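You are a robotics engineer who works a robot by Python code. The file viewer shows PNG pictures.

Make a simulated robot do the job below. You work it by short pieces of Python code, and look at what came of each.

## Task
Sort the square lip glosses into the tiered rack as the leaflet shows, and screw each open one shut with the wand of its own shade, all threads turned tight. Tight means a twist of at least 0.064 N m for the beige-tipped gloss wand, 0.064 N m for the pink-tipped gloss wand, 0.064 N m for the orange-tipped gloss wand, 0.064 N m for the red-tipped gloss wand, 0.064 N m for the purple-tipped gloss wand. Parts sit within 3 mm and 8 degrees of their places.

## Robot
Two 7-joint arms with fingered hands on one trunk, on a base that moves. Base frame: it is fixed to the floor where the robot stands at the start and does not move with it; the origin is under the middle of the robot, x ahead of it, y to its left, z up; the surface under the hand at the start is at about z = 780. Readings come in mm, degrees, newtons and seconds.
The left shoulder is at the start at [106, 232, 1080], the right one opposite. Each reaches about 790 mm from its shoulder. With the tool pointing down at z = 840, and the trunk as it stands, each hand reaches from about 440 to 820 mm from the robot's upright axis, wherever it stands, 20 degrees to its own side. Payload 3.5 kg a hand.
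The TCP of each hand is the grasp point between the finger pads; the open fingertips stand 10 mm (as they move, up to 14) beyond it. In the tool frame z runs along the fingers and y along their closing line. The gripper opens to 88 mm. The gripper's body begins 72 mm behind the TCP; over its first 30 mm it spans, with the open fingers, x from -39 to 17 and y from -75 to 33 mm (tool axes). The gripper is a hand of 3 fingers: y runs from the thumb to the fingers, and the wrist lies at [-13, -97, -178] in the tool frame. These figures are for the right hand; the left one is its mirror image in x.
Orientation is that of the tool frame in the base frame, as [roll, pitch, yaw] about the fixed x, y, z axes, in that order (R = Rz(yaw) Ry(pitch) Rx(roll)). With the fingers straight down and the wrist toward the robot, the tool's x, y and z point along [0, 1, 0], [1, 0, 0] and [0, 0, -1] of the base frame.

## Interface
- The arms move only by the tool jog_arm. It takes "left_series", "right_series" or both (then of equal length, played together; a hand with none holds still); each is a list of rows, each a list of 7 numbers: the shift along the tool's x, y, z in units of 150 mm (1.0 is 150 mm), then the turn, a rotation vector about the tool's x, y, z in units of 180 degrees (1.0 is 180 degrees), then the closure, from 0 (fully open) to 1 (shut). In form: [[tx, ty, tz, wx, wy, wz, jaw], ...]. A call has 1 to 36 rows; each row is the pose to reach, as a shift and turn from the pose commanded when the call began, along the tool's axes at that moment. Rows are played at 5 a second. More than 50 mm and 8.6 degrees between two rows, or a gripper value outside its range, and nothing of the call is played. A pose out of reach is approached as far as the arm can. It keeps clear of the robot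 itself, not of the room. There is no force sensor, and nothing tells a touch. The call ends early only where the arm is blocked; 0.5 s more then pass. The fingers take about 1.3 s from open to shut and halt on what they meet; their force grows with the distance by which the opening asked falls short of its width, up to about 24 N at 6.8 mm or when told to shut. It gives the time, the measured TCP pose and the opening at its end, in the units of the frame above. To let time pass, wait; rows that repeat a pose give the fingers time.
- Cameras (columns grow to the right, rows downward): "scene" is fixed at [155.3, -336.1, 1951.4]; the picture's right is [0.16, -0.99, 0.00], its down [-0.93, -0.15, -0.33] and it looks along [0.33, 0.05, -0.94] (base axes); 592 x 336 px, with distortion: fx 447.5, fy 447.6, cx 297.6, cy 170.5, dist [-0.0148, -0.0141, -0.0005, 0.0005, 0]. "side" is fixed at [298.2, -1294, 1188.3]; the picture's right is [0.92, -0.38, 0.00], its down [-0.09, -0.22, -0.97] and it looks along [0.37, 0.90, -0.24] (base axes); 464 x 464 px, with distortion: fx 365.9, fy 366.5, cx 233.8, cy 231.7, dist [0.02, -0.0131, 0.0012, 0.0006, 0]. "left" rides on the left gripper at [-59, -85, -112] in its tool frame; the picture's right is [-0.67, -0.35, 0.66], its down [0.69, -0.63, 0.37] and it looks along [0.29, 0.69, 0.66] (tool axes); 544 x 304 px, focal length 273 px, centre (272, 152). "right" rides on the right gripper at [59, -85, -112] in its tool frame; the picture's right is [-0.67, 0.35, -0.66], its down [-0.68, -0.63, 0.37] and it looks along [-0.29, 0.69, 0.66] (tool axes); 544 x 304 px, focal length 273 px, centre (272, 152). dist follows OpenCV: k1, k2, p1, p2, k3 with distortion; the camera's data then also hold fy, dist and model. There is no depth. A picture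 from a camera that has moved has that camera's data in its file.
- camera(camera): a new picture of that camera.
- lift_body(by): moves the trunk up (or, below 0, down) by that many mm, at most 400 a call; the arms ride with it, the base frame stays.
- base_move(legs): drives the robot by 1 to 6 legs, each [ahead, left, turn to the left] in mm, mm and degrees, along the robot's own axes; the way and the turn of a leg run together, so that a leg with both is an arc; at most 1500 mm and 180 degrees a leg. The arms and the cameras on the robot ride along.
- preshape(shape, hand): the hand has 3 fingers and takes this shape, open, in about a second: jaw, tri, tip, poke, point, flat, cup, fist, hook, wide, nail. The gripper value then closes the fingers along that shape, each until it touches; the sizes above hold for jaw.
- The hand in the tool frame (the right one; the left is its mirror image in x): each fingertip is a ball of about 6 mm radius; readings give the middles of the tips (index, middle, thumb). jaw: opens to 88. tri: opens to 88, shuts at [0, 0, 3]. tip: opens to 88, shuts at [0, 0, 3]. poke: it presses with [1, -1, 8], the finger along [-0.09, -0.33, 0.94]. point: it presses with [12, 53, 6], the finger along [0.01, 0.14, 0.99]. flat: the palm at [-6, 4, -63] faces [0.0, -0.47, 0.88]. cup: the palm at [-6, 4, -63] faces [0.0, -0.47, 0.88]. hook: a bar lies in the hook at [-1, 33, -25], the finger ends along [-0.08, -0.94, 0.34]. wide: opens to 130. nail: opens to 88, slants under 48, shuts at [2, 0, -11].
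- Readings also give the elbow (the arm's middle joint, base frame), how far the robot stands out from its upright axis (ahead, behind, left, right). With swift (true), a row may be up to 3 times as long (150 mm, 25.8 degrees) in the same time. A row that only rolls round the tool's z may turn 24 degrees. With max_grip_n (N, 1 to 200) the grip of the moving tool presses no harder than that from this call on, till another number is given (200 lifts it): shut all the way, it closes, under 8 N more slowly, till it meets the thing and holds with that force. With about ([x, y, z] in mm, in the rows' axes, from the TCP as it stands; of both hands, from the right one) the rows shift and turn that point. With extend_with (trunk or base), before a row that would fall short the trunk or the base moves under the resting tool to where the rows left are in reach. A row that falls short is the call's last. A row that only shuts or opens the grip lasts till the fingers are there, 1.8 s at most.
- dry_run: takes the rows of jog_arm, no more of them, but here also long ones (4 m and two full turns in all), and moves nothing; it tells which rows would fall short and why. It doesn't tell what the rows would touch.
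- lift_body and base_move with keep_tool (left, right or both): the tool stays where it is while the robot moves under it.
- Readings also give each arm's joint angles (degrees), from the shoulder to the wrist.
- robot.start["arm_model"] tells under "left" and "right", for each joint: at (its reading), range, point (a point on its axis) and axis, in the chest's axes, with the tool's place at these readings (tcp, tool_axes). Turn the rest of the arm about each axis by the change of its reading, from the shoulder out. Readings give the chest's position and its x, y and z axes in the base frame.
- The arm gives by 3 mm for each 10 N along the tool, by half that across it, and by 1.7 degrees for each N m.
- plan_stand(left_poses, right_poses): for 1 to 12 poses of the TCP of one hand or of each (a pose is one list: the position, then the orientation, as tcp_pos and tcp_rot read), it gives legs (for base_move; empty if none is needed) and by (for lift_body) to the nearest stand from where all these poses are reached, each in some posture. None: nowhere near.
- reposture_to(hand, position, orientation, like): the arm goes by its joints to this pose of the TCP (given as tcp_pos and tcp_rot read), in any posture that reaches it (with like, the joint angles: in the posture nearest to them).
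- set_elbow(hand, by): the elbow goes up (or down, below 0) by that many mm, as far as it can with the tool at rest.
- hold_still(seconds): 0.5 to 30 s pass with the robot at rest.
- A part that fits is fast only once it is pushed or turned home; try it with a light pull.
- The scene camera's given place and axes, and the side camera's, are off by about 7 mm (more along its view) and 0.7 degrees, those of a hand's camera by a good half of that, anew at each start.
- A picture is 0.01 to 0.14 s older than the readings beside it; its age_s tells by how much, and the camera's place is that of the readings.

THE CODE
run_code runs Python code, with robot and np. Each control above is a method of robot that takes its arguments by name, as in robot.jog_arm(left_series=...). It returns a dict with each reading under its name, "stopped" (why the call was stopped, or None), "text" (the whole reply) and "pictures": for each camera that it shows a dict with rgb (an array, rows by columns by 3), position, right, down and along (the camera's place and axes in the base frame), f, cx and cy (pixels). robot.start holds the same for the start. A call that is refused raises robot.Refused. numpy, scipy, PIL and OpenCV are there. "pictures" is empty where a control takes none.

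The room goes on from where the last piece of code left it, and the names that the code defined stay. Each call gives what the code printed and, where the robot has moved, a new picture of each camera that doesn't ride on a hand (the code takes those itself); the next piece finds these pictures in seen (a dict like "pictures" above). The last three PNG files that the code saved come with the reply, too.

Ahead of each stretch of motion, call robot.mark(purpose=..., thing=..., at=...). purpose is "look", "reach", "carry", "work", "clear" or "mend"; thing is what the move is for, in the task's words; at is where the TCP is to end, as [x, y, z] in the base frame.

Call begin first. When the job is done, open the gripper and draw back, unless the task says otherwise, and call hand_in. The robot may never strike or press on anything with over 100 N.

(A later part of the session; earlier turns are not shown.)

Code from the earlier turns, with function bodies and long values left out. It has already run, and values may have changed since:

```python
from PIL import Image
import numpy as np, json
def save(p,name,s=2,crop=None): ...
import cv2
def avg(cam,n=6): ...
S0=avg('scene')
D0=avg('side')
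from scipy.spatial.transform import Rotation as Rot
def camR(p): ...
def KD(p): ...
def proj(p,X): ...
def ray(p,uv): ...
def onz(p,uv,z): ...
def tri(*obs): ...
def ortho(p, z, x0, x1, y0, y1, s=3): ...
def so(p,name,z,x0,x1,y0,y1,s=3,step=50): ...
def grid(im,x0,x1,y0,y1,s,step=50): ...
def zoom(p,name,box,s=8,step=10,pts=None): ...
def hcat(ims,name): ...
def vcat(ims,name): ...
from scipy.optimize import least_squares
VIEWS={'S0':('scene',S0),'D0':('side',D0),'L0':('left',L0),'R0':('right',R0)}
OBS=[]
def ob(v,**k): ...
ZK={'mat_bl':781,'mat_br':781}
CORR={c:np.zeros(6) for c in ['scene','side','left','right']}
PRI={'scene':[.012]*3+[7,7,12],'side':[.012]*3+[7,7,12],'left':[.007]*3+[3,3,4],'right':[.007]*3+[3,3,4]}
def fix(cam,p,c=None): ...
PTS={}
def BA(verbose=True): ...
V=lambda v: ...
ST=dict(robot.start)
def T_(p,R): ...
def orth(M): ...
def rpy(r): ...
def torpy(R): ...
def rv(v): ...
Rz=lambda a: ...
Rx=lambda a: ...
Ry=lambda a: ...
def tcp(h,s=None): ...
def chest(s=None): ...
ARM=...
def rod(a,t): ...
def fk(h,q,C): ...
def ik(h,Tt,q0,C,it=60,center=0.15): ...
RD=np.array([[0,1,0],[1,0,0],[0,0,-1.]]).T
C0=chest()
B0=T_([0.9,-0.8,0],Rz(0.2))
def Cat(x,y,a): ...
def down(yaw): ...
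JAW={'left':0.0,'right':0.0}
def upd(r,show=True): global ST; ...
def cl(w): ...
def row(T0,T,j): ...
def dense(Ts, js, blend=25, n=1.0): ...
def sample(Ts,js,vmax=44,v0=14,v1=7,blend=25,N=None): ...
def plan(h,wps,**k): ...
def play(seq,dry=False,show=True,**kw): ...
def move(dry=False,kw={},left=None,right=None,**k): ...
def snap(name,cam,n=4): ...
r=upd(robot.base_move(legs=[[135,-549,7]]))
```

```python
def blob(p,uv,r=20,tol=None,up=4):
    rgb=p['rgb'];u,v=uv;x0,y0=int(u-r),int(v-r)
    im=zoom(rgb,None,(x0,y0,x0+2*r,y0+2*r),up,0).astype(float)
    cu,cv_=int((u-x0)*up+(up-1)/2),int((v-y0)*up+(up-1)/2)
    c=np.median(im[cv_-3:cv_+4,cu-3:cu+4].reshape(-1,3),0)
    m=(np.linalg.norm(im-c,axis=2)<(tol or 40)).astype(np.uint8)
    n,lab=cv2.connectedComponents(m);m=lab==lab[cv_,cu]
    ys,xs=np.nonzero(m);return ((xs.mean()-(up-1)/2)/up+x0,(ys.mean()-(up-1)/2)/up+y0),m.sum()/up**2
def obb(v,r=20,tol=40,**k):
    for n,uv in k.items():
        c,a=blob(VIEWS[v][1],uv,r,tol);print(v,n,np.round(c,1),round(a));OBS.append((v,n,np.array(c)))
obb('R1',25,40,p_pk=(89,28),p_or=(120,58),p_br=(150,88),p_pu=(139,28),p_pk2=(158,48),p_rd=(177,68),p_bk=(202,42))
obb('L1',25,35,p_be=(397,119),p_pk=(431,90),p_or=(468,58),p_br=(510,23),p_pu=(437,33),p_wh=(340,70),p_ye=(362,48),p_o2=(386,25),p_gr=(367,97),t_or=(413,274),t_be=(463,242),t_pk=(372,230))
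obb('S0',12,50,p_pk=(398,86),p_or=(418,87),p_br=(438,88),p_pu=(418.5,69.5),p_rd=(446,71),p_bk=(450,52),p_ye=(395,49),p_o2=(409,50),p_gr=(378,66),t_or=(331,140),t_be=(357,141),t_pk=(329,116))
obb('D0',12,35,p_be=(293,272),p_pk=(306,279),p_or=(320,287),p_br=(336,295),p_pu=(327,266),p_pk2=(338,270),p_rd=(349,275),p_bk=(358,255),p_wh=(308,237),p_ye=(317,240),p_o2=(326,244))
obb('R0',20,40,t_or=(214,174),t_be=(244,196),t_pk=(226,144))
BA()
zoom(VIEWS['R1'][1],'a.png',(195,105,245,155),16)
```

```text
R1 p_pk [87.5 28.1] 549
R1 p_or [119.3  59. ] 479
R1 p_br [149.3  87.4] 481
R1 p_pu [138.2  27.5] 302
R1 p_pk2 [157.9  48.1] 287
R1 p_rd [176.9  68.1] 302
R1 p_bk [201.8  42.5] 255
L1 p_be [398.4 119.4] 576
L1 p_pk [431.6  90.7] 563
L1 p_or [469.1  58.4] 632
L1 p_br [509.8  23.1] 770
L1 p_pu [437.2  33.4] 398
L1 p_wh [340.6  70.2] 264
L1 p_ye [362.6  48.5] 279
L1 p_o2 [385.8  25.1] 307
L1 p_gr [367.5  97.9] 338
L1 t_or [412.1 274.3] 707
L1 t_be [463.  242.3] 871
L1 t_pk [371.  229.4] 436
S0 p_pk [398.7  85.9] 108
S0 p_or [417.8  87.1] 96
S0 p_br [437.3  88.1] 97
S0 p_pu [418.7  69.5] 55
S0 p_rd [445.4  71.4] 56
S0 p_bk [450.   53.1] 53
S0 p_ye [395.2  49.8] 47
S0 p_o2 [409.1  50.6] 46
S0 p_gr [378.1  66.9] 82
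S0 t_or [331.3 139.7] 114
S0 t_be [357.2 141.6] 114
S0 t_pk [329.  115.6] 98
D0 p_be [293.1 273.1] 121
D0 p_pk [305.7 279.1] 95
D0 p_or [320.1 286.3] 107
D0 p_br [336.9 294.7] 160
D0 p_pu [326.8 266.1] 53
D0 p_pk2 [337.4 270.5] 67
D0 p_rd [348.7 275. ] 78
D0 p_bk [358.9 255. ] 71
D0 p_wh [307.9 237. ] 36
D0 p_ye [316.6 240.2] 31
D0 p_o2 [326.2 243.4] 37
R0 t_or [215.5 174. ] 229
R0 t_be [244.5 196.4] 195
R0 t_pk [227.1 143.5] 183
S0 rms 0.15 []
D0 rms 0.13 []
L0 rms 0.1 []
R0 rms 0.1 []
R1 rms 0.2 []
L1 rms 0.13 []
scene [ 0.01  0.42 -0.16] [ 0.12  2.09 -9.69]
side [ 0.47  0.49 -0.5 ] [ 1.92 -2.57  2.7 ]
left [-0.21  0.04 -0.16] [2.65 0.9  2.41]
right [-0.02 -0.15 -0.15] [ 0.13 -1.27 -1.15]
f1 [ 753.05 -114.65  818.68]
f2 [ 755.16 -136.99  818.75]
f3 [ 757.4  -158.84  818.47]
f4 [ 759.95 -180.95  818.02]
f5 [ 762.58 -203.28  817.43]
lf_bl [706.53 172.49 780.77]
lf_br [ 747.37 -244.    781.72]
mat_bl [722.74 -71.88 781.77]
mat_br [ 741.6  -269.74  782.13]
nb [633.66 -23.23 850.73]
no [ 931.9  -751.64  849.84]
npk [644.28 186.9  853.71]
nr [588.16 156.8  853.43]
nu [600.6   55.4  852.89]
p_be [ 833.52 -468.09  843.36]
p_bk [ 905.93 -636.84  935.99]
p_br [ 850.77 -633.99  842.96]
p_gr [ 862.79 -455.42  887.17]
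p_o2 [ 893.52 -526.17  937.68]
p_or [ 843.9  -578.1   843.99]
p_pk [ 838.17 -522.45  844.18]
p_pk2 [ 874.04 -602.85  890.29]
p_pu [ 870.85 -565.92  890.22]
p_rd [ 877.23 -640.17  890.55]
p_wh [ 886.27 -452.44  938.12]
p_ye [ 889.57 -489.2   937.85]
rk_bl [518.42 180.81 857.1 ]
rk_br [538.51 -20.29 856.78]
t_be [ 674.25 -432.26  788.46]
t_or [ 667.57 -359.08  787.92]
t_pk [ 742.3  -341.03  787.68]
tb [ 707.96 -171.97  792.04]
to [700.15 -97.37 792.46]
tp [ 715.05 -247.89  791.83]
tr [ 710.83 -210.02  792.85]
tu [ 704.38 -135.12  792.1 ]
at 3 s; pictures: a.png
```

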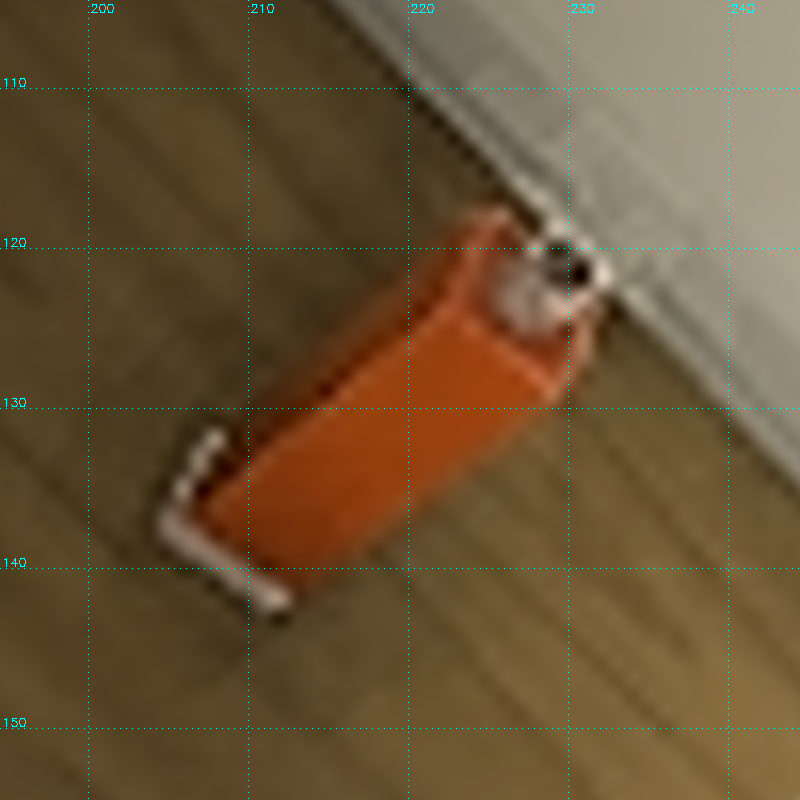

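```python
ob('R1',no=(229.8,120.8));BA(False);print(PTS['no'])
P=np.array([onz(V('R1'),u,782) for u in [(208,131.3),(204.3,137.5),(212,142.8)]]);print(P,np.diff(P,axis=0))
P=np.array([onz(V('R1'),u,844) for u in [(225.5,117),(222.5,124.3),(229.3,129.6),(232.5,123)]]);print(P,np.diff(P,axis=0))
def drawbox(p,im,box,s,T,w,z0,z1,col=(0,255,0)):
    c=np.array([[a*w/2,b*w/2,z] for z in (z0,z1) for a,b in((1,1),(1,-1),(-1,-1),(-1,1))])
    uv=proj(p,c@T[:3,:3].T+T[:3,3]);uv=(uv-np.array([int(box[0]),int(box[1])]))*s+(s-1)/2
    for i,j in[(0,1),(1,2),(2,3),(3,0),(4,5),(5,6),(6,7),(7,4),(0,4),(1,5),(2,6),(3,7)]:
        cv2.line(im,tuple(np.round(uv[i]*16).astype(int).tolist()),tuple(np.round(uv[j]*16).astype(int).tolist()),col,1,cv2.LINE_AA,4)
    return im
move(right=[T_([850,-775,990],down(9)),(T_([925,-753,890],down(9)),cl(50)),T_([932,-752,835],down(9))],dry=True)
```

```text
[ 931.8  -751.62  849.75]
[[ 932.88 -741.15  782.  ]
 [ 915.58 -745.87  782.  ]
 [ 921.36 -763.34  782.  ]] [[-17.3   -4.72   0.  ]
 [  5.78 -17.47   0.  ]]
[[ 935.1  -741.4   844.  ]
 [ 917.42 -748.07  844.  ]
 [ 921.84 -763.21  844.  ]
 [ 939.07 -758.04  844.  ]] [[-17.68  -6.66   0.  ]
 [  4.41 -15.15   0.  ]
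 [ 17.23   5.18   0.  ]]
12 rows; every row is in reach
right fingertips at the last pose, as now bent (base frame): [[979.0, -740.0, 834.0], [982.0, -754.0, 833.0], [882.0, -761.0, 835.0]]
at 3 s; pictures: scene, side
```

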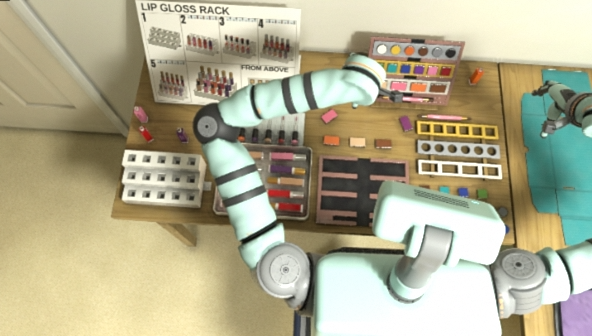

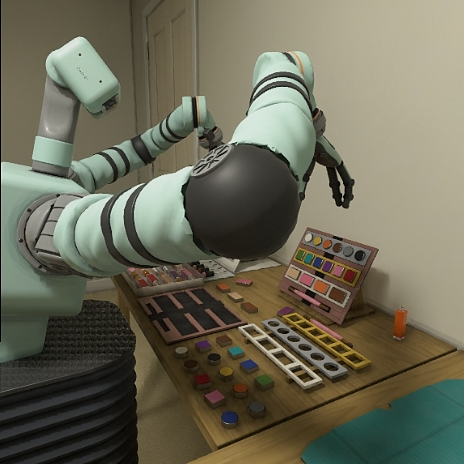

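```python
def gp(p,R,off=(0,0,0)):
    # TCP pose such that tool point off lies at p
    return T_(np.array(p,float)-R@np.array(off,float),R)
robot.mark(purpose='reach',thing='orange open gloss',at=[928,-750,835])
move(right=[T_([850,-775,990],down(14)),(gp([922,-754,895],down(17),(-2,0,0)),cl(44)),gp([928.5,-752.3,872],down(17),(-2,0,0))])
p=snap('R2','right');save(p,'r.png');print(ST['right_fingertips'])
def tipdraw(p,h,im,box,s,st=None):
    st=st or p['st'];T=tcp(h,st)
    for f in st[h+'_fingertips']:
        X=T[:3,:3]@np.array(f)+T[:3,3];uv=(proj(p,X)[0]-np.array(box[:2]))*s+(s-1)/2;d=np.linalg.norm(X-p['position'])
        cv2.circle(im,tuple(np.round(uv).astype(int).tolist()),int(6/d*p['f']*s),(255,0,255),1)
    return im
box=(170,130,310,290);im=zoom(p,None,box,7);drawbox(p,im,box,7,T_([928.5,-752.3,0],Rz(17)),18,780,844);tipdraw(p,'right',im,box,7);Image.fromarray(im).save('a.png')
```

```text
right t 6.9 n 12 pos [ 927.5 -751.5  873.6] err [-0.42 -1.11  1.6 ] [-0.15  0.16 -0.  ] w 43.1 q [ 73.  49. -31.  61.  80. -80.  30.] elb [ 567. -878.  996.]
[[5.2, 27.5, 3.4], [-8.7, 27.3, 3.3], [-0.1, -29.2, 3.9]]
at 7 s; pictures: scene, side, r.png, a.png
```

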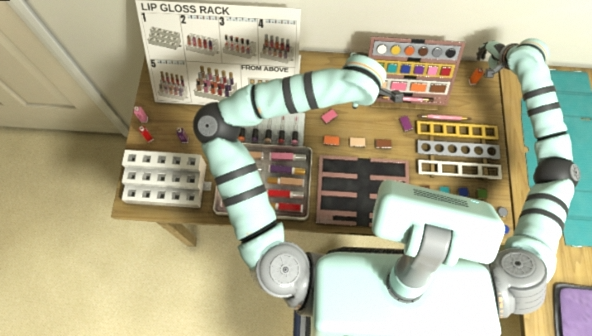

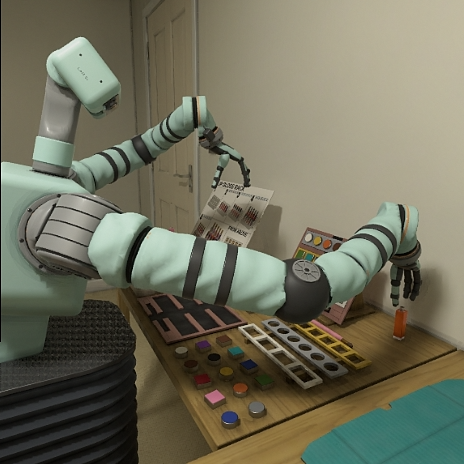

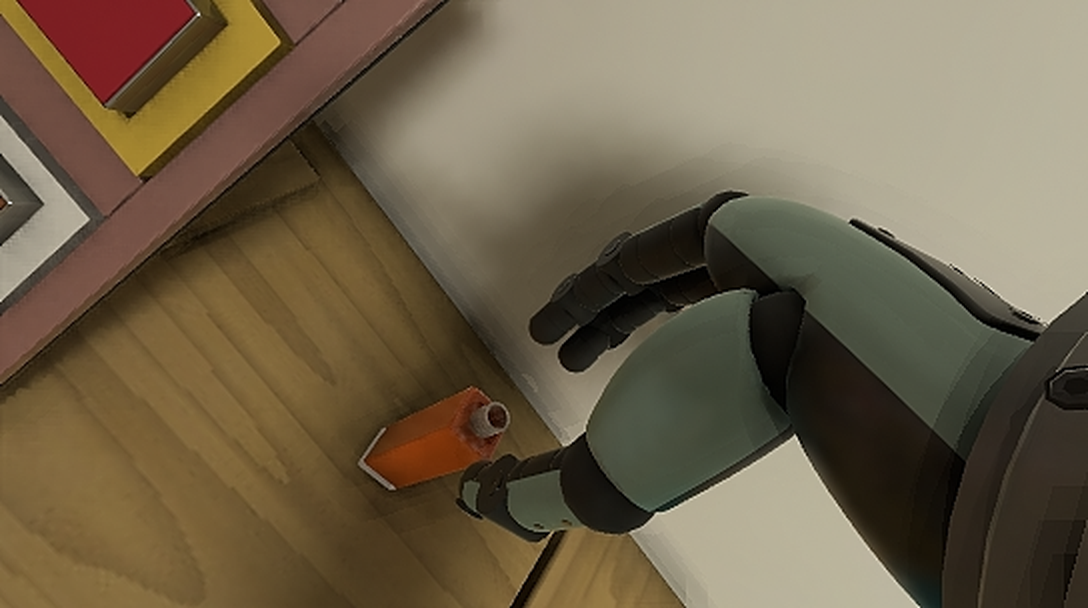

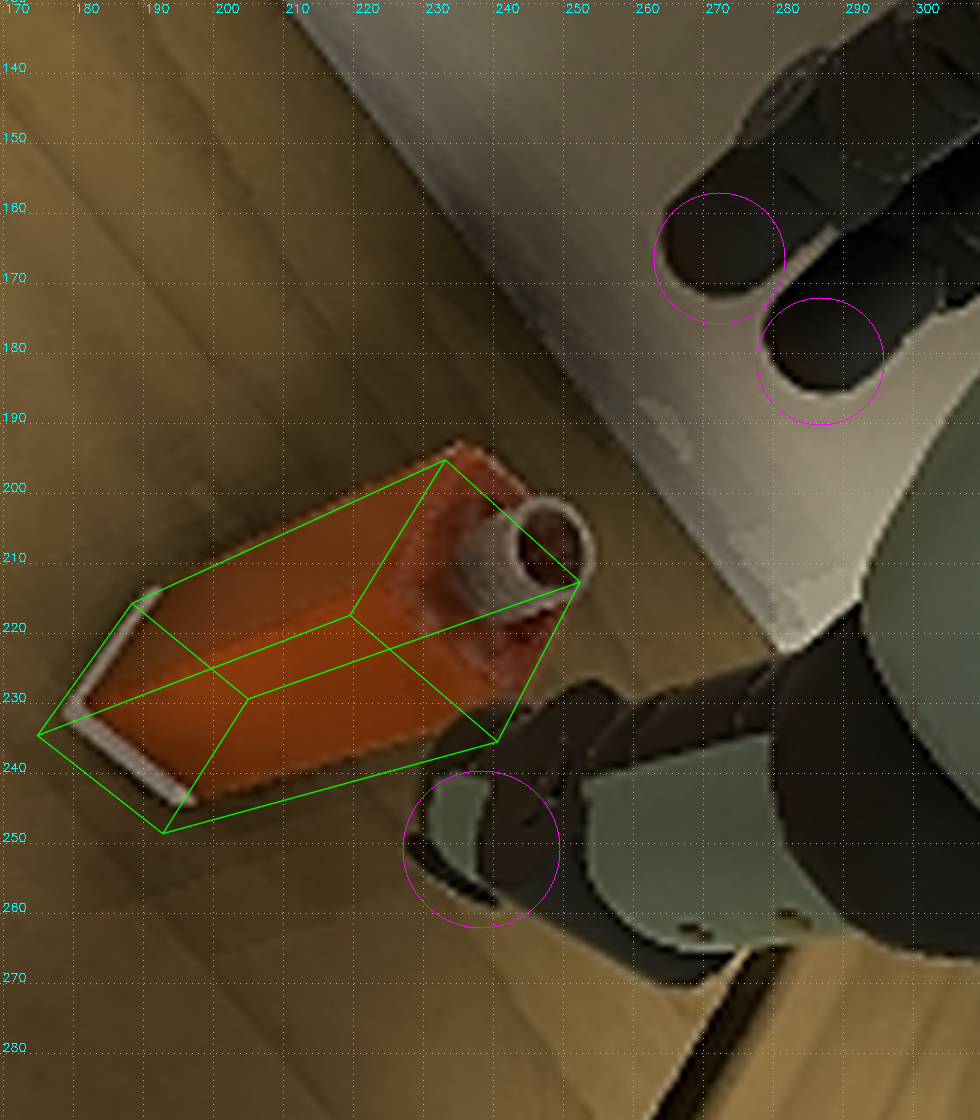

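```python
from scipy.sparse import lil_matrix
TIPO=[]   # (view, finger index, uv)
VC={}
def V(v):
    cam,p=VIEWS[v]; return fix(cam,p,CORR[cam]+VC.get(v,np.zeros(6)))
VSIG=np.array([.0015]*3+[.35]*3)
def pj(R,o,p,X):
    Xc=(X-o)@R;n=Xc[:,:2]/Xc[:,2:]
    if 'dist' in p:
        D=p['dist'];r2=(n**2).sum(1);k=1+D[0]*r2+D[1]*r2**2
        n=np.stack([n[:,0]*k+2*D[2]*n[:,0]*n[:,1]+D[3]*(r2+2*n[:,0]**2),n[:,1]*k+D[2]*(r2+2*n[:,1]**2)+2*D[3]*n[:,0]*n[:,1]],1)
    return n*np.array([p['f'],p.get('fy',p['f'])])+np.array([p['cx'],p['cy']])
def BA(verbose=True,show=()):
    cnt={}
    for v,n,uv in OBS: cnt[n]=cnt.get(n,0)+1
    names=sorted(n for n in cnt if cnt[n]>1);cams=list(CORR);idx={n:i for i,n in enumerate(names)}
    vs=[v for v in VIEWS if any(o[0]==v and o[1] in idx for o in OBS) or any(t[0]==v for t in TIPO)]
    hv=[v for v in vs if VIEWS[v][0] in('left','right')]
    X0=[PTS[n] if n in PTS else tri(*[(V(v),uv) for v,m,uv in OBS if m==n])[0] for n in names]
    x0=np.concatenate([CORR[c] for c in cams]+[VC.get(v,np.zeros(6)) for v in hv]+X0);o0=24+6*len(hv)
    info={}
    for v in vs:
        cam,p=VIEWS[v];l=[(idx[n],uv) for w,n,uv in OBS if w==v and n in idx]
        tp=[(tcp(cam,p['st'])@np.append(p['st'][cam+'_fingertips'][f],1))[:3] for w,f,uv in TIPO if w==v]
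        info[v]=(camR(p),np.array(p['position'],float),[i for i,_ in l],np.array([u for _,u in l]),np.array(tp),np.array([uv for w,f,uv in TIPO if w==v]))
    def res(x,lab=False):
        X=x[o0:].reshape(-1,3);r=[]
        for v in vs:
            cam,p=VIEWS[v];k=cams.index(cam);R,o,ii,uu,tp,tu=info[v];c=x[6*k:6*k+6]
            if len(tp):
                e=pj(R@Rot.from_rotvec(c[:3]).as_matrix(),o+R@c[3:],p,tp)-tu;r.append(e.ravel()/1.0)
                if lab: print(v,'tips',e.round(1).tolist())
            if v in hv: d=x[24+6*hv.index(v):30+6*hv.index(v)];c=c+d;r.append(d/VSIG)
            if ii:
                e=pj(R@Rot.from_rotvec(c[:3]).as_matrix(),o+R@c[3:],p,X[ii])-uu;r.append(e.ravel()/0.35)
                if lab: print(v,'rms',np.sqrt((e**2).mean()).round(2),[(names[i],ee.round(1).tolist()) for i,ee in zip(ii,e) if np.abs(ee).max()>0.8],(d[3:].round(1) if v in hv else ''))
        for k,c in enumerate(cams): r.append(x[6*k:6*k+6]/np.array(PRI[c]))
        for n,z in ZK.items():
            if n in idx: r.append([(X[idx[n],2]-z)/4])
        return np.concatenate(r)
    sc=np.concatenate([np.tile([.005]*3+[1]*3,4+len(hv)),np.ones(3*len(names))])
    s=least_squares(res,x0,loss='soft_l1',f_scale=2,x_scale=sc,max_nfev=25)
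    for k,c in enumerate(cams): CORR[c]=s.x[6*k:6*k+6]
    for k,v in enumerate(hv): VC[v]=s.x[24+6*k:30+6*k]
    for n in names: PTS[n]=s.x[o0:].reshape(-1,3)[idx[n]]
    if verbose:
        res(s.x,True)
        for c in cams: print(c,np.degrees(CORR[c][:3]),CORR[c][3:])
    for n in show: print(n,PTS[n])
TIPO+=[('R2',0,(272.5,163.5)),('R2',1,(287.3,177.3))]
ob('R2',no=(247.8,207),oc=(178.2,231.3),od=(197,244.8),oe=(191.5,213));ob('R1',oc=(204.3,137.5),od=(212,142.8),oe=(208,131.3))
BA(show=['no','oc','od','oe','mat_bl','nb'])
ims=[]
for v,h,box in(('R1','right',(265,120,325,180)),('L1','left',(220,120,280,180))):
    ims.append(tipdraw(V(v),h,zoom(V(v),None,box,12),box,12))
hcat(ims,'a.png')
```

```text
S0 rms 0.14 [] 
D0 rms 0.13 [] 
L0 rms 0.09 [] [-0. -0.  0.]
R0 rms 0.08 [] [-0.  0. -0.]
R1 rms 0.12 [] [ 0. -0.  0.]
L1 rms 0.1 [] [ 0.1  0.  -0. ]
R2 tips [[0.2, -0.4], [-0.1, 0.5]]
R2 rms 0.03 [] [-0.  0. -0.]
scene [ 0.    0.47 -0.15] [  0.03   1.82 -10.48]
side [ 0.47  0.49 -0.47] [ 2.64 -2.92  0.84]
left [-0.29  0.13 -0.13] [ 2.37 -0.78  1.71]
right [0.14 0.13 0.  ] [-0.96  1.28 -1.78]
no [ 932.27 -753.16  850.3 ]
oc [ 920.4  -747.47  777.77]
od [ 927.02 -765.34  776.96]
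oe [ 937.82 -742.43  777.79]
mat_bl [722.74 -73.19 782.54]
nb [633.62 -24.47 851.27]
at 7 s; pictures: a.png
```

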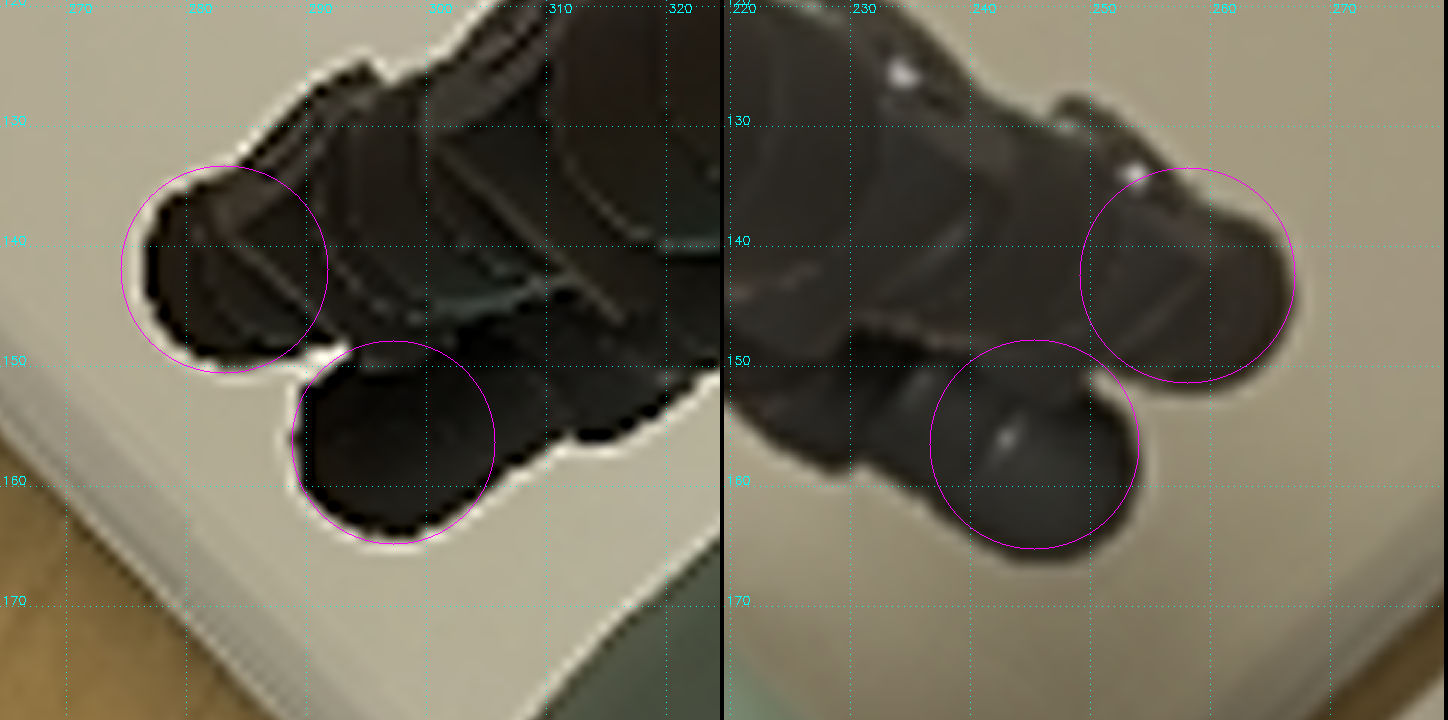

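```python
TIPO+=[('R1',0,(284.2,142.5)),('R1',1,(297.2,156.3)),('L1',0,(259.3,144.6)),('L1',1,(246,158.2))]
BA(False,show=['no','oc','od','oe'])
c=(PTS['no']+(PTS['od']+PTS['oe'])/2)/2
def grip(h,j,f=None,n=1,show=True):
    kw={'max_grip_n':f} if f else {}
    r=upd(robot.jog_arm(**{h+'_series':[[0,0,0,0,0,0,j]]*n},**kw),False);JAW[h]=j
    if show: print(h,'w',ST[h+'_grip_width'],ST[h+'_fingertips'],tcp(h)[:3,3],r['stopped'])
move(right=[(gp([c[0],c[1],852],down(18),(-2,0,0)),cl(36)),gp([c[0],c[1],833],down(18),(-2,0,0))])
p=snap('R3a','right')
grip('right',1.0,12)
p=snap('R3','right')
box=(150,110,310,290);ims=[]
for v in('R3a','R3'):
    p=V(v);im=zoom(p,None,box,5);drawbox(p,im,box,5,T_([c[0],c[1],0],Rz(18)),18,778,842);tipdraw(p,'right',im,box,5);ims.append(im)
hcat(ims,'a.png')
```

```text
no [ 932.37 -753.01  850.43]
oc [ 920.56 -747.27  777.98]
od [ 927.18 -765.13  777.14]
oe [ 937.94 -742.25  778.06]
right t 8.0 n 3 pos [ 931.9 -751.3  831.4] err [ 0.05  0.15 -1.6 ] [ 0.03 -0.1  -0.1 ] w 34.7 q [ 70.  46. -31.  58.  78. -74.  24.] elb [ 566. -872.  979.]
right w 12.2 [[4.7, 10.4, 3.3], [-9.5, 11.1, 3.4], [0.0, -16.1, 3.5]] [ 932.  -751.4  831.4] None
at 9 s; pictures: scene, side, a.png
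```

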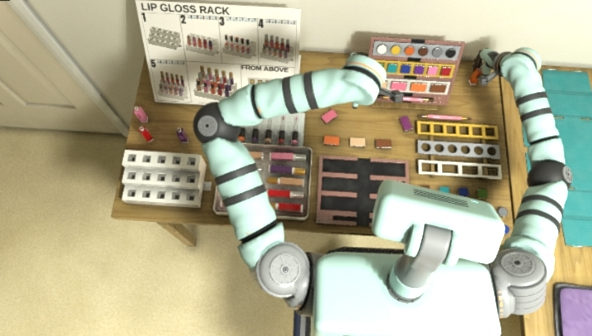

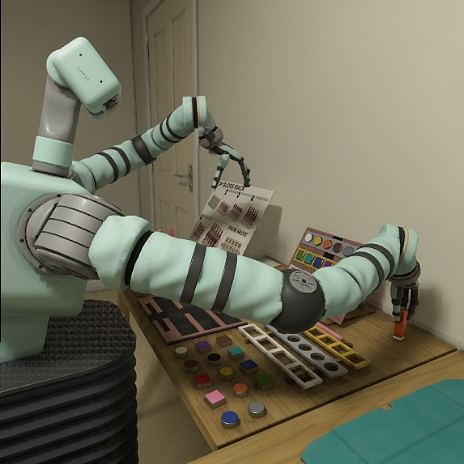

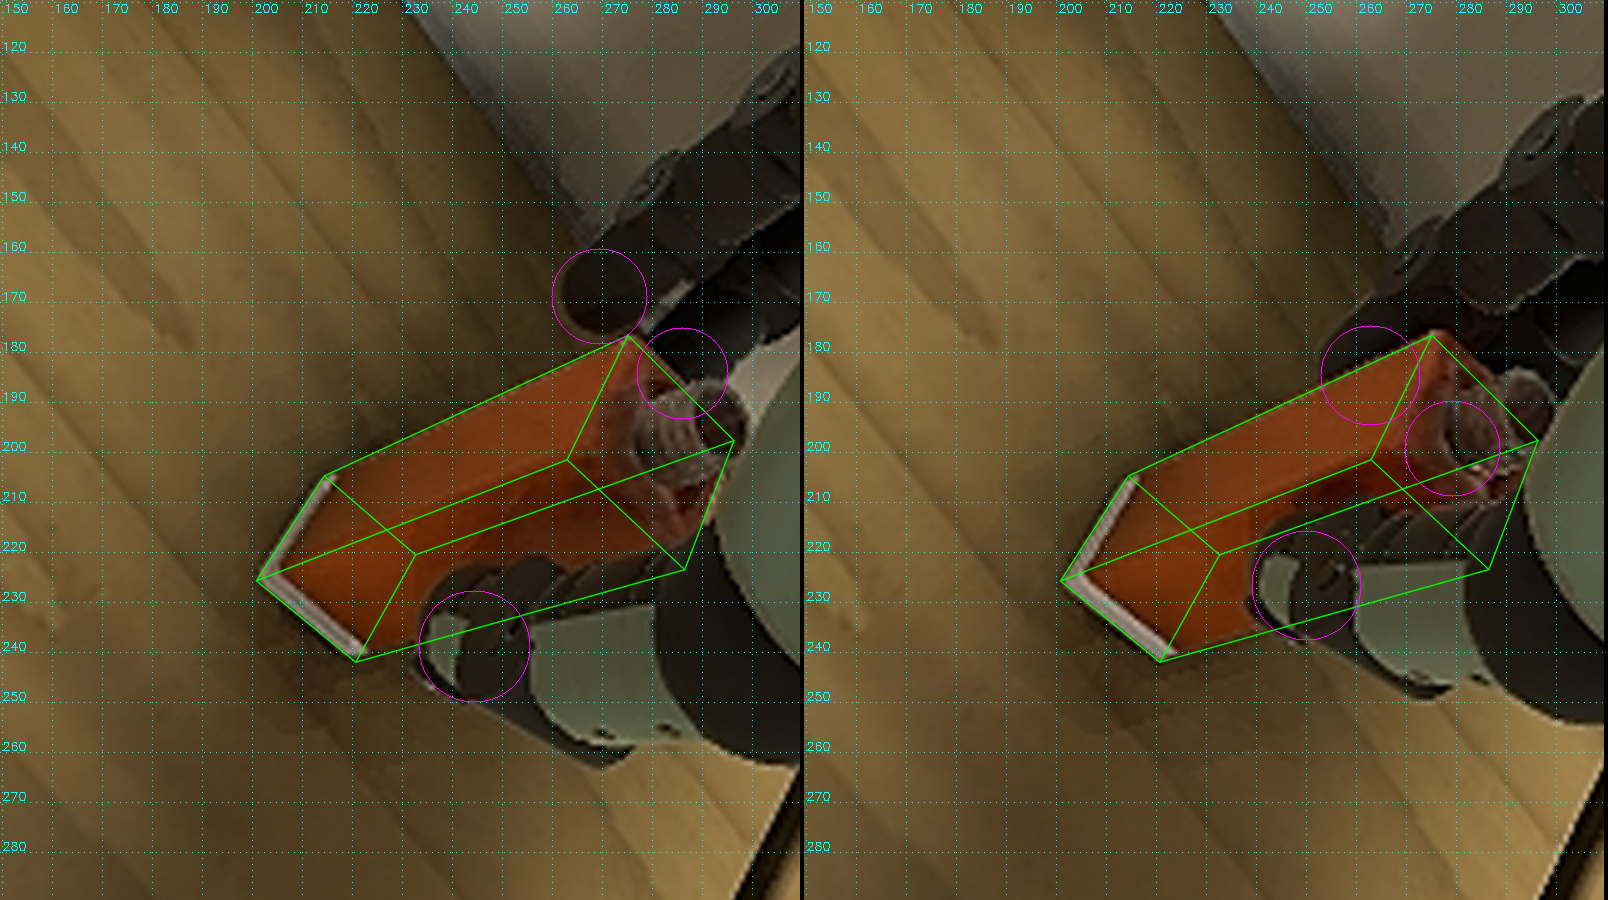

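```python
def camT(p): return T_(p['position'],camR(p))
for v in ['R0','R1','R2','R3a','R3','L0','L1']:
    cam,p=VIEWS[v];M=np.linalg.inv(tcp(cam,p['st']))@camT(p);print(v,M[:3,3],torpy(M[:3,:3]),p['position'])
print(robot.camera(camera='right').keys())
zoom(V('R3'),'a.png',(190,150,310,260),10)
```

```text
R0 [  58.6   -85.3  -111.85] [ 28.99  40.82 152.52] [ 378.3 -258.7 1209.9]
R1 [  58.89  -85.15 -113.2 ] [ 28.69  40.97 152.29] [ 573.9 -744.4 1210.7]
R2 [  58.87  -85.86 -112.  ] [ 29.07  40.92 152.54] [ 828.5 -720.   985.8]
R3a [  59.39  -84.76 -112.65] [ 28.79  40.98 152.32] [ 832.8 -720.9  943.9]
R3 [  59.51  -84.83 -112.65] [ 28.81  40.96 152.35] [ 832.8 -720.9  943.9]
L0 [ -59.7   -84.5  -112.65] [  28.91  -41.03 -152.37] [ 435.2   25.2 1200.2]
L1 [ -57.2   -84.05 -112.21] [  29.21  -41.07 -152.75] [ 597.5 -455.3 1200.7]
dict_keys(['stopped', 'text', 'taken', 'pictures'])
at 9 s; pictures: a.png
```

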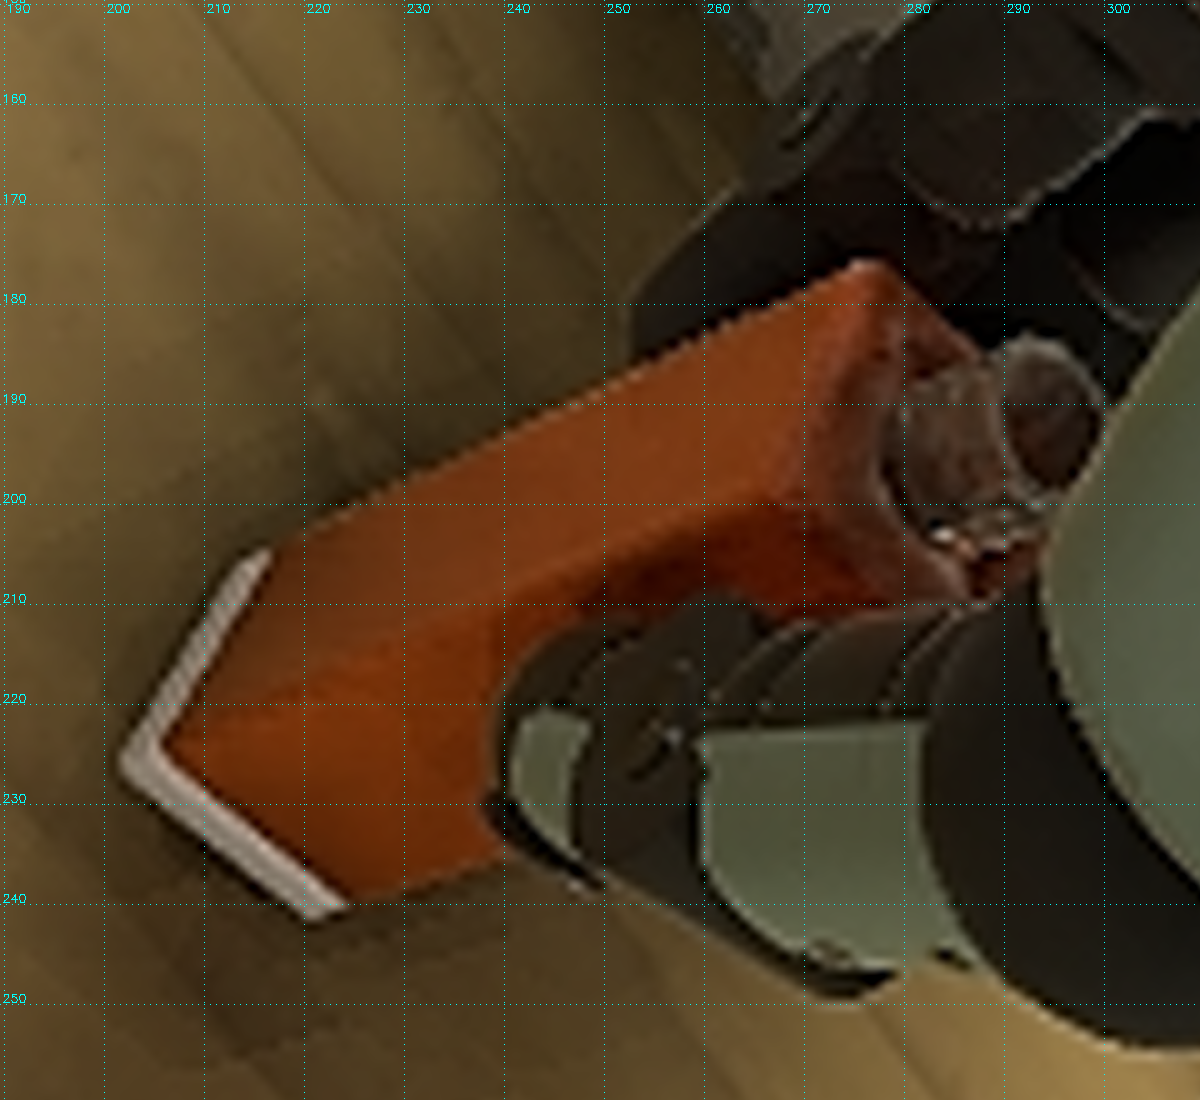

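```python
p=V('L0');z=PTS['rk_br'][2];print(PTS['rk_br'],PTS['rk_bl'])
for top,fl in [((481,192.5),(484.5,200.3)),((451,219),(455,227.5)),((423,244.6),(427,251.2)),((396,267.7),(401,275.5))]:
    A=onz(p,top,z);zs=np.arange(0,60,.25);e=[np.linalg.norm(proj(p,A-[0,0,d])[0]-fl) for d in zs];print('depth',zs[np.argmin(e)],min(e))
for n,cs in dict(beige=[(427.3,154.3),(440.5,151),(438.3,140)],purple=[(405,205.7),(412.8,196.7)],red=[(359.8,252.5),(361.7,240.5)],pink=[(323.8,234.3),(329.7,227.3),(324.5,220)]).items():
    P=np.array([onz(p,u,781) for u in cs]);d=np.diff(P,axis=0);print(n,P.round(1).tolist(),np.linalg.norm(d,axis=1),np.degrees(np.arctan2(d[:,1],d[:,0]))%90)
for n in('nb','nu','nr','npk'):print(n,PTS[n])
YAW=5.5
def ori(close_yaw,tilt):
    # closing line (tool y) at azimuth close_yaw; tool z leans by tilt toward tool +x
    return down(close_yaw)@Ry(tilt)
def feas(h,Ts,C):
    out=[]
    for T in Ts:
        best=None
        for q0 in (ARM[h]['at'],[70,45,-30,70,70,-75,20],[60,60,-40,100,-60,60,0]):
            q,e,P=ik(h,T,q0,C,it=40)
            if e<1: best=(q,P);break
        out.append('  X' if best is None else '%3d'%np.linalg.norm(best[1][5]-best[1][1]))
    return ' '.join(out)
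setR=[T_([423,85,845],down(95)),
 T_([645,-100,792],ori(YAW-90,30)),T_([660,-255,792],ori(YAW-90,30)),T_([645,-100,792],ori(YAW+90,-30)),T_([660,-255,792],ori(YAW+90,-30)),
 T_([415,163,900],ori(YAW+90,-60)),T_([430,5,900],ori(YAW+90,-60)),T_([415,163,900],ori(YAW,60)),T_([430,5,900],ori(YAW,60)),
 T_([607,-280,792],ori(YAW,30)),T_([440,-175,792],ori(YAW,30)),T_([500,155,930],ori(YAW+90,-60)),T_([580,-90,792],ori(YAW,-30))]
setL=[T_([645,187,835],down(-30)),T_([634,-24,835],down(-30)),T_([430,5,845],down(5)),T_([415,163,845],down(5)),T_([430,5,875],down(-140)),T_([430,5,875],down(70)),T_([415,163,875],down(70)),
 T_([580,-90,792],ori(YAW,-30)),T_([523,-213,792],ori(YAW,-30)),T_([452,-222,792],ori(YAW,-30)),T_([500,155,930],ori(YAW-90,60))]
for b in [(0,0,5),(-40,0,5),(-40,-40,5),(-80,0,5),(0,40,5),(-20,-20,0)]:
    C=Cat(*b);print(b,'R',feas('right',setR,C),' L',feas('left',setL,C))
```

```text
[539.24 -21.72 858.27] [519.09 179.4  858.52]
depth 31.25 0.6886983104470576
depth 33.75 3.6011853698482077
depth 23.25 4.2598501951362575
depth 21.5 6.523280652583202
beige [[631.1, -12.4, 781.0], [622.5, -27.4, 781.0], [637.3, -37.2, 781.0]] [17.31 17.77] [60.17 56.53]
purple [[592.5, 60.9, 781.0], [595.8, 44.2, 781.0]] [16.98] [11.13]
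red [[578.8, 157.2, 781.0], [591.1, 144.1, 781.0]] [17.9] [43.23]
pink [[637.4, 193.6, 781.0], [640.4, 177.8, 781.0], [656.7, 179.1, 781.0]] [16.01 16.37] [10.51  4.41]
nb [634.14 -24.56 851.72]
nu [601.32  54.   854.28]
nr [588.9  155.43 854.81]
npk [644.98 185.48 855.06]
(0, 0, 5) R 391 486 456 472 505 324   X 324 259 454 277 362 424  L 488 519 343 250 467 444 337 479 513 478 267
(-40, 0, 5) R 424 520 493 510 541 345 254 351 295 488 312 390 457  L 527 555 373 288 504 472 370 512 539 500 306
(-40, -40, 5) R 445 537 499 513 533 378 274 377 306 476 307 418 476  L 529 542 350 281 491 446 350 494 513 471 308
(-80, 0, 5) R 459 554 530 548 577 369 288 380 331 524 347 419 492  L 566   X 405 326 541 501 405 545 567 525 344
(0, 40, 5) R 371 471 453 473 517 291   X 298 253 470 287 334 406  L 489 536 372 264 484 474 357 500 541 509 270
(-20, -20, 0) R 439 532 497 512 535 369 268 370 302 479 307 410 471  L 489 508 324   X 456 424 317 465 493 456 269
at 9 s; pictures: none, as the robot has not moved
```

```python
CMD={h:tcp(h) for h in('left','right')};GAIN={'left':.5,'right':.5}
def mix(A,B,g):
    return T_(A[:3,3]*(1-g)+B[:3,3]*g,Rot.from_rotvec(g*Rot.from_matrix(B[:3,:3]@A[:3,:3].T).as_rotvec()).as_matrix()@A[:3,:3])
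def plan(h,wps,**k):
    Ts=[CMD[h]];js=[JAW[h]]
    for w in wps:
        if isinstance(w,tuple): Ts.append(w[0]);js.append(w[1])
        else: Ts.append(w);js.append(js[-1])
    return sample(Ts,js,**k)
def play(seq,dry=False,show=True,free=True,**kw):
    n=max(len(s) for s in seq.values())
    seq={h:s+[s[-1]]*(n-len(s)) for h,s in seq.items()}
    nch=-(-n//36);sz=-(-n//nch)
    if dry:
        idx=np.unique(np.linspace(0,n-1,min(n,36)).round().astype(int))
        r=robot.dry_run(**{h+'_series':[row(CMD[h],*seq[h][i]) for i in idx] for h in seq});print(n,'rows;',r['text']);return r
    for c in range(0,n,sz):
        a={h+'_series':[row(CMD[h],T,j) for T,j in seq[h][c:c+sz]] for h in seq}
        r=upd(robot.jog_arm(**a,**kw),False)
        for h in seq: CMD[h],JAW[h]=seq[h][min(c+sz,n)-1]
        if r['stopped']:
            print('STOPPED',r['stopped'],r['text'][:600])
            for h in seq: CMD[h]=tcp(h)
            raise RuntimeError('stopped')
    for h in seq:
        T=tcp(h);G=CMD[h];e=T[:3,3]-G[:3,3];er=np.degrees(Rot.from_matrix(T[:3,:3]@G[:3,:3].T).as_rotvec())
        if show: print(h,'t',ST['t'],'n',n,'pos',T[:3,3],'err',e,er,'w',ST[h+'_grip_width'],'q',np.round(ST[h+'_joint angles']),'elb',np.round(ST[h+'_elbow']))
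        if np.linalg.norm(e)>6 or np.linalg.norm(er)>3:
            print('BIG ERROR',r['text'][:500]);CMD[h]=T;raise RuntimeError('short')
        if free: CMD[h]=mix(G,T,GAIN[h]);GAIN[h]=max(.25,GAIN[h]/(1+GAIN[h]))
    return r
def drive(x,y,a):
    bx,by,ba=ST['robot x, y, heading'];d=a-ba
    v=Rz(-ba-d/2)@np.array([x-bx,y-by,0]);r=upd(robot.base_move(legs=[[float(v[0]),float(v[1]),float(d)]]))
    for h in CMD: CMD[h]=tcp(h);GAIN[h]=.5
    print(ST['robot x, y, heading'])
BOT={'orange':T_([c[0],c[1],777.8],Rz(18))}
HELD={'right':np.linalg.inv(camT(V('R3')))@BOT['orange']}   # held part in camera frame
HELDT={'right':np.linalg.inv(tcp('right'))@BOT['orange']}
print(HELDT)
robot.mark(purpose='carry',thing='orange open gloss',at=[423,85,840])
T=CMD['right']
w=[T_(T[:3,3]+[-3,0,45],down(18)),T_([850,-775,940],down(30)),T_([700,-700,990],down(70))]
r=move(right=w,dry=True)
if 'every row' in r['text']:
    move(right=w)
    p=snap('R4','right');zoom(p,'a.png',(190,150,310,260),8)
    print(ST['right_fingertips'])
```

```text
{'right': array([[ 0.  ,  1.  , -0.  , -2.  ],
       [ 1.  , -0.  ,  0.  , -0.25],
       [ 0.  , -0.  , -1.  , 53.6 ],
       [ 0.  ,  0.  ,  0.  ,  1.  ]])}
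12 rows; every row is in reach
right fingertips at the last pose, as now bent (base frame): [[699.0, -689.0, 987.0], [712.0, -693.0, 988.0], [694.0, -715.0, 988.0]]
right t 12.2 n 12 pos [ 698.9 -700.8  991.7] err [-1.1 -0.8  1.7] [-0.13 -0.06  0.2 ] w 12.1 q [  63.   71.  -19.  108.  131. -100.   16.] elb [ 503. -979. 1037.]
[[4.7, 10.4, 3.3], [-9.5, 11.1, 3.4], [-0.1, -15.0, 3.3]]
at 12 s; pictures: scene, side, a.png
```

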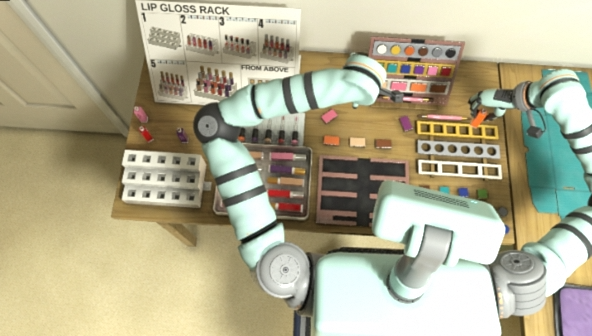

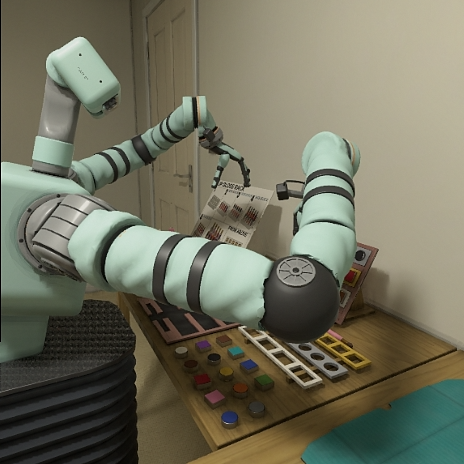

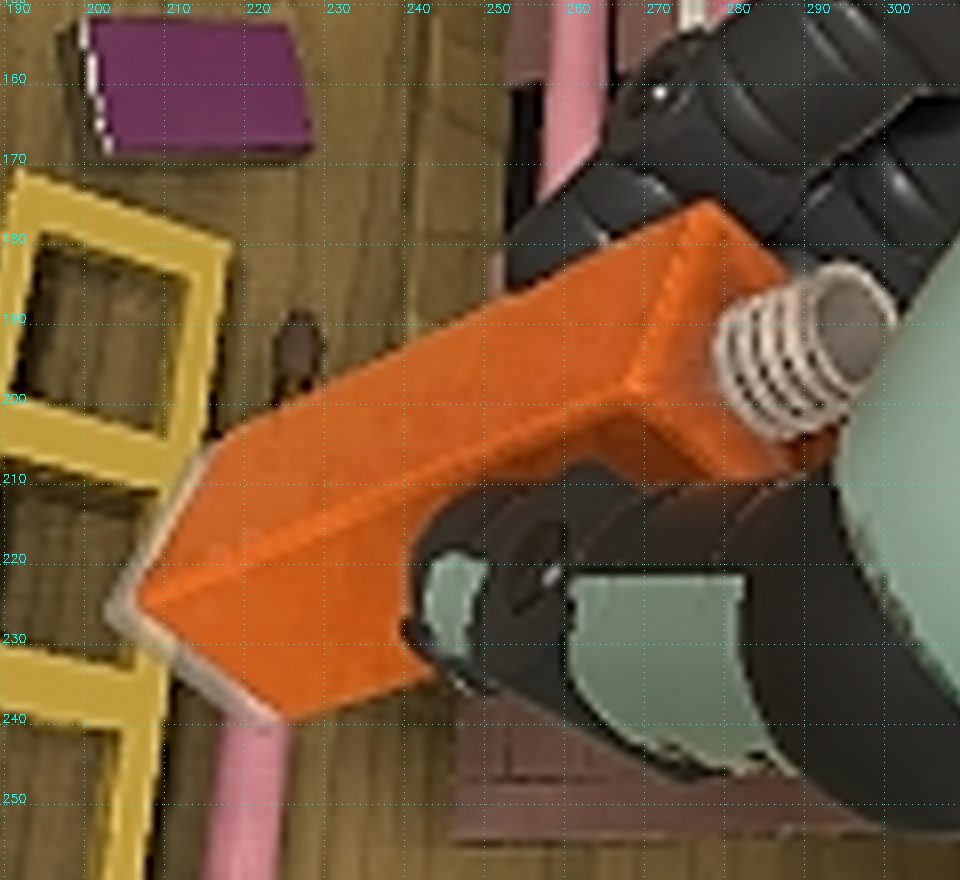

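```python
robot.mark(purpose='carry',thing='orange open gloss',at=[423,85,840])
drive(-40,0,5)
print(tcp('left')[:3,3],tcp('right')[:3,3])
save(snap('R5','right'),'r.png');save(snap('L5','left'),'l.png')
```

```text
t 16.1 stopped None
left [465.8, 128.5, 1088.6] [-179.9, -0.1, 95.9] w 87.9 q [112.2, 56.3, -56.8, 108.9, 119.9, -123.7, 117.9]
right [484.3, -182.9, 991.6] [-179.9, 0.0, 159.1] w 12.2 q [63.1, 71.0, -18.6, 108.0, 131.0, -100.1, 16.2]
[-46.2, -6.9, 5.9]
[ 465.8  128.5 1088.6] [ 484.3 -182.9  991.6]
at 16 s; pictures: scene, side, r.png, l.png
```

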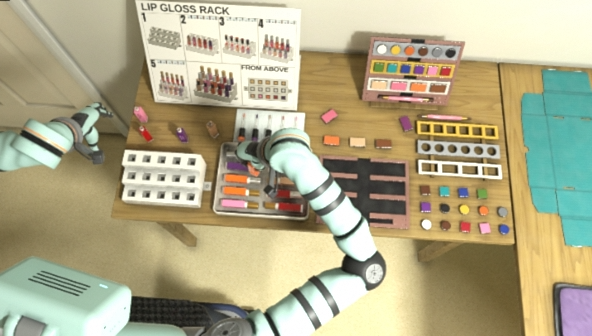

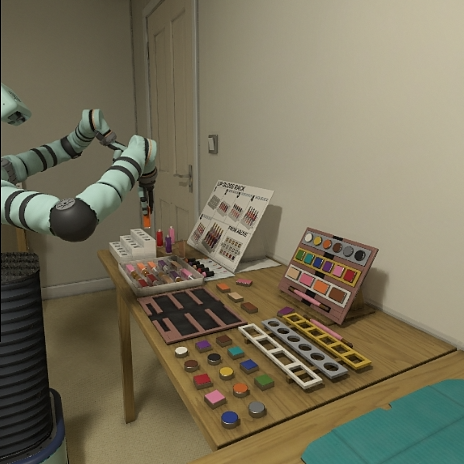

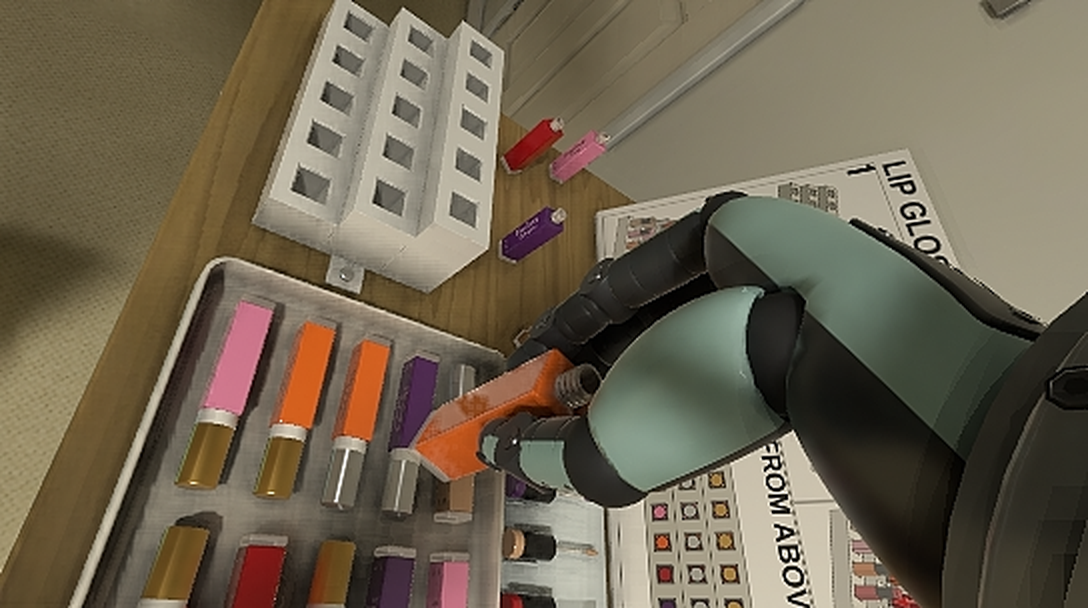

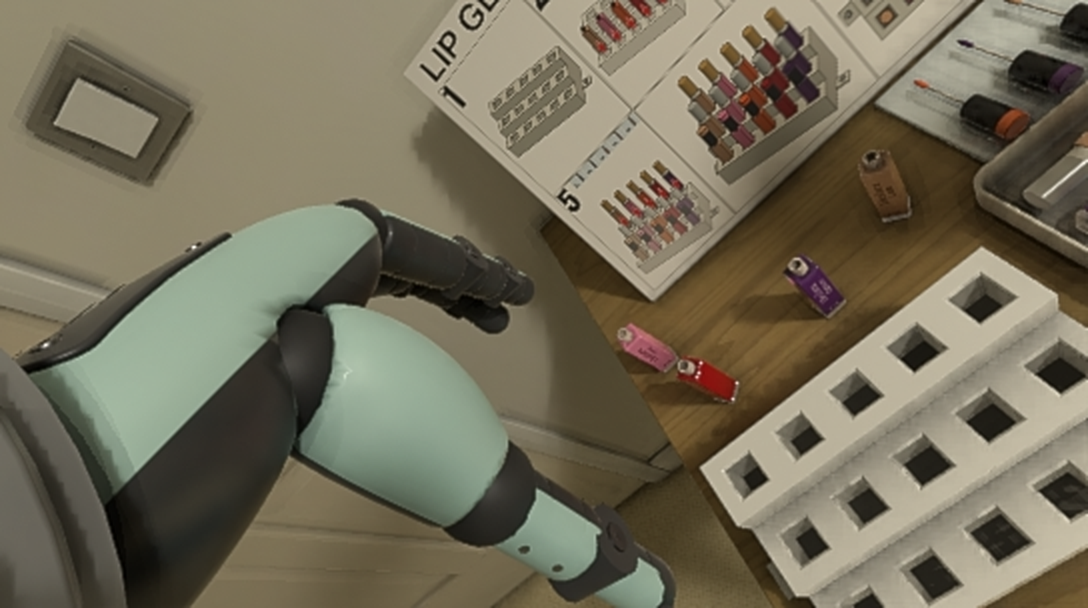

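```python
RK=dict(x=469.5,y=81.5,yaw=5.6,py=39.6,px=43.0,z0=815.,dz=21.7,w=20.3)
def sock(r,c,K=None):
    # r 0 front..2 back ; c 0 left..4 right ; frame at socket mouth
    K=K or RK;R=Rz(K['yaw']);return T_(np.array([K['x'],K['y'],K['z0']+r*K['dz']])+R@np.array([(r-1)*K['px'],(2-c)*K['py'],0]),R)
CS=np.array([[1,1],[1,-1],[-1,-1],[-1,1]])
def scorn(r,c,K=None):
    K=K or RK;T=sock(r,c,K);return np.c_[CS*K['w']/2,np.zeros(4)]@T[:3,:3].T+T[:3,3]
def poly(p,im,box,s,X,col=(0,255,0),closed=True):
    uv=(proj(p,X)-np.array([int(box[0]),int(box[1])]))*s+(s-1)/2
    cv2.polylines(im,[np.round(np.clip(uv,-1e4,1e4)*16).astype(np.int32)],closed,col,1,cv2.LINE_AA,4);return im
def drawrack(p,im,box,s):
    for r in range(3):
        for c in range(5): poly(p,im,box,s,scorn(r,c))
    return im
box=(120,0,310,150);Image.fromarray(drawrack(V('R5'),zoom(V('R5'),None,box,7),box,7)).save('a.png')
box=(300,65,544,304);Image.fromarray(drawrack(V('L5'),zoom(V('L5'),None,box,5),box,5)).save('b.png')
```

```text
at 16 s; pictures: a.png, b.png
```

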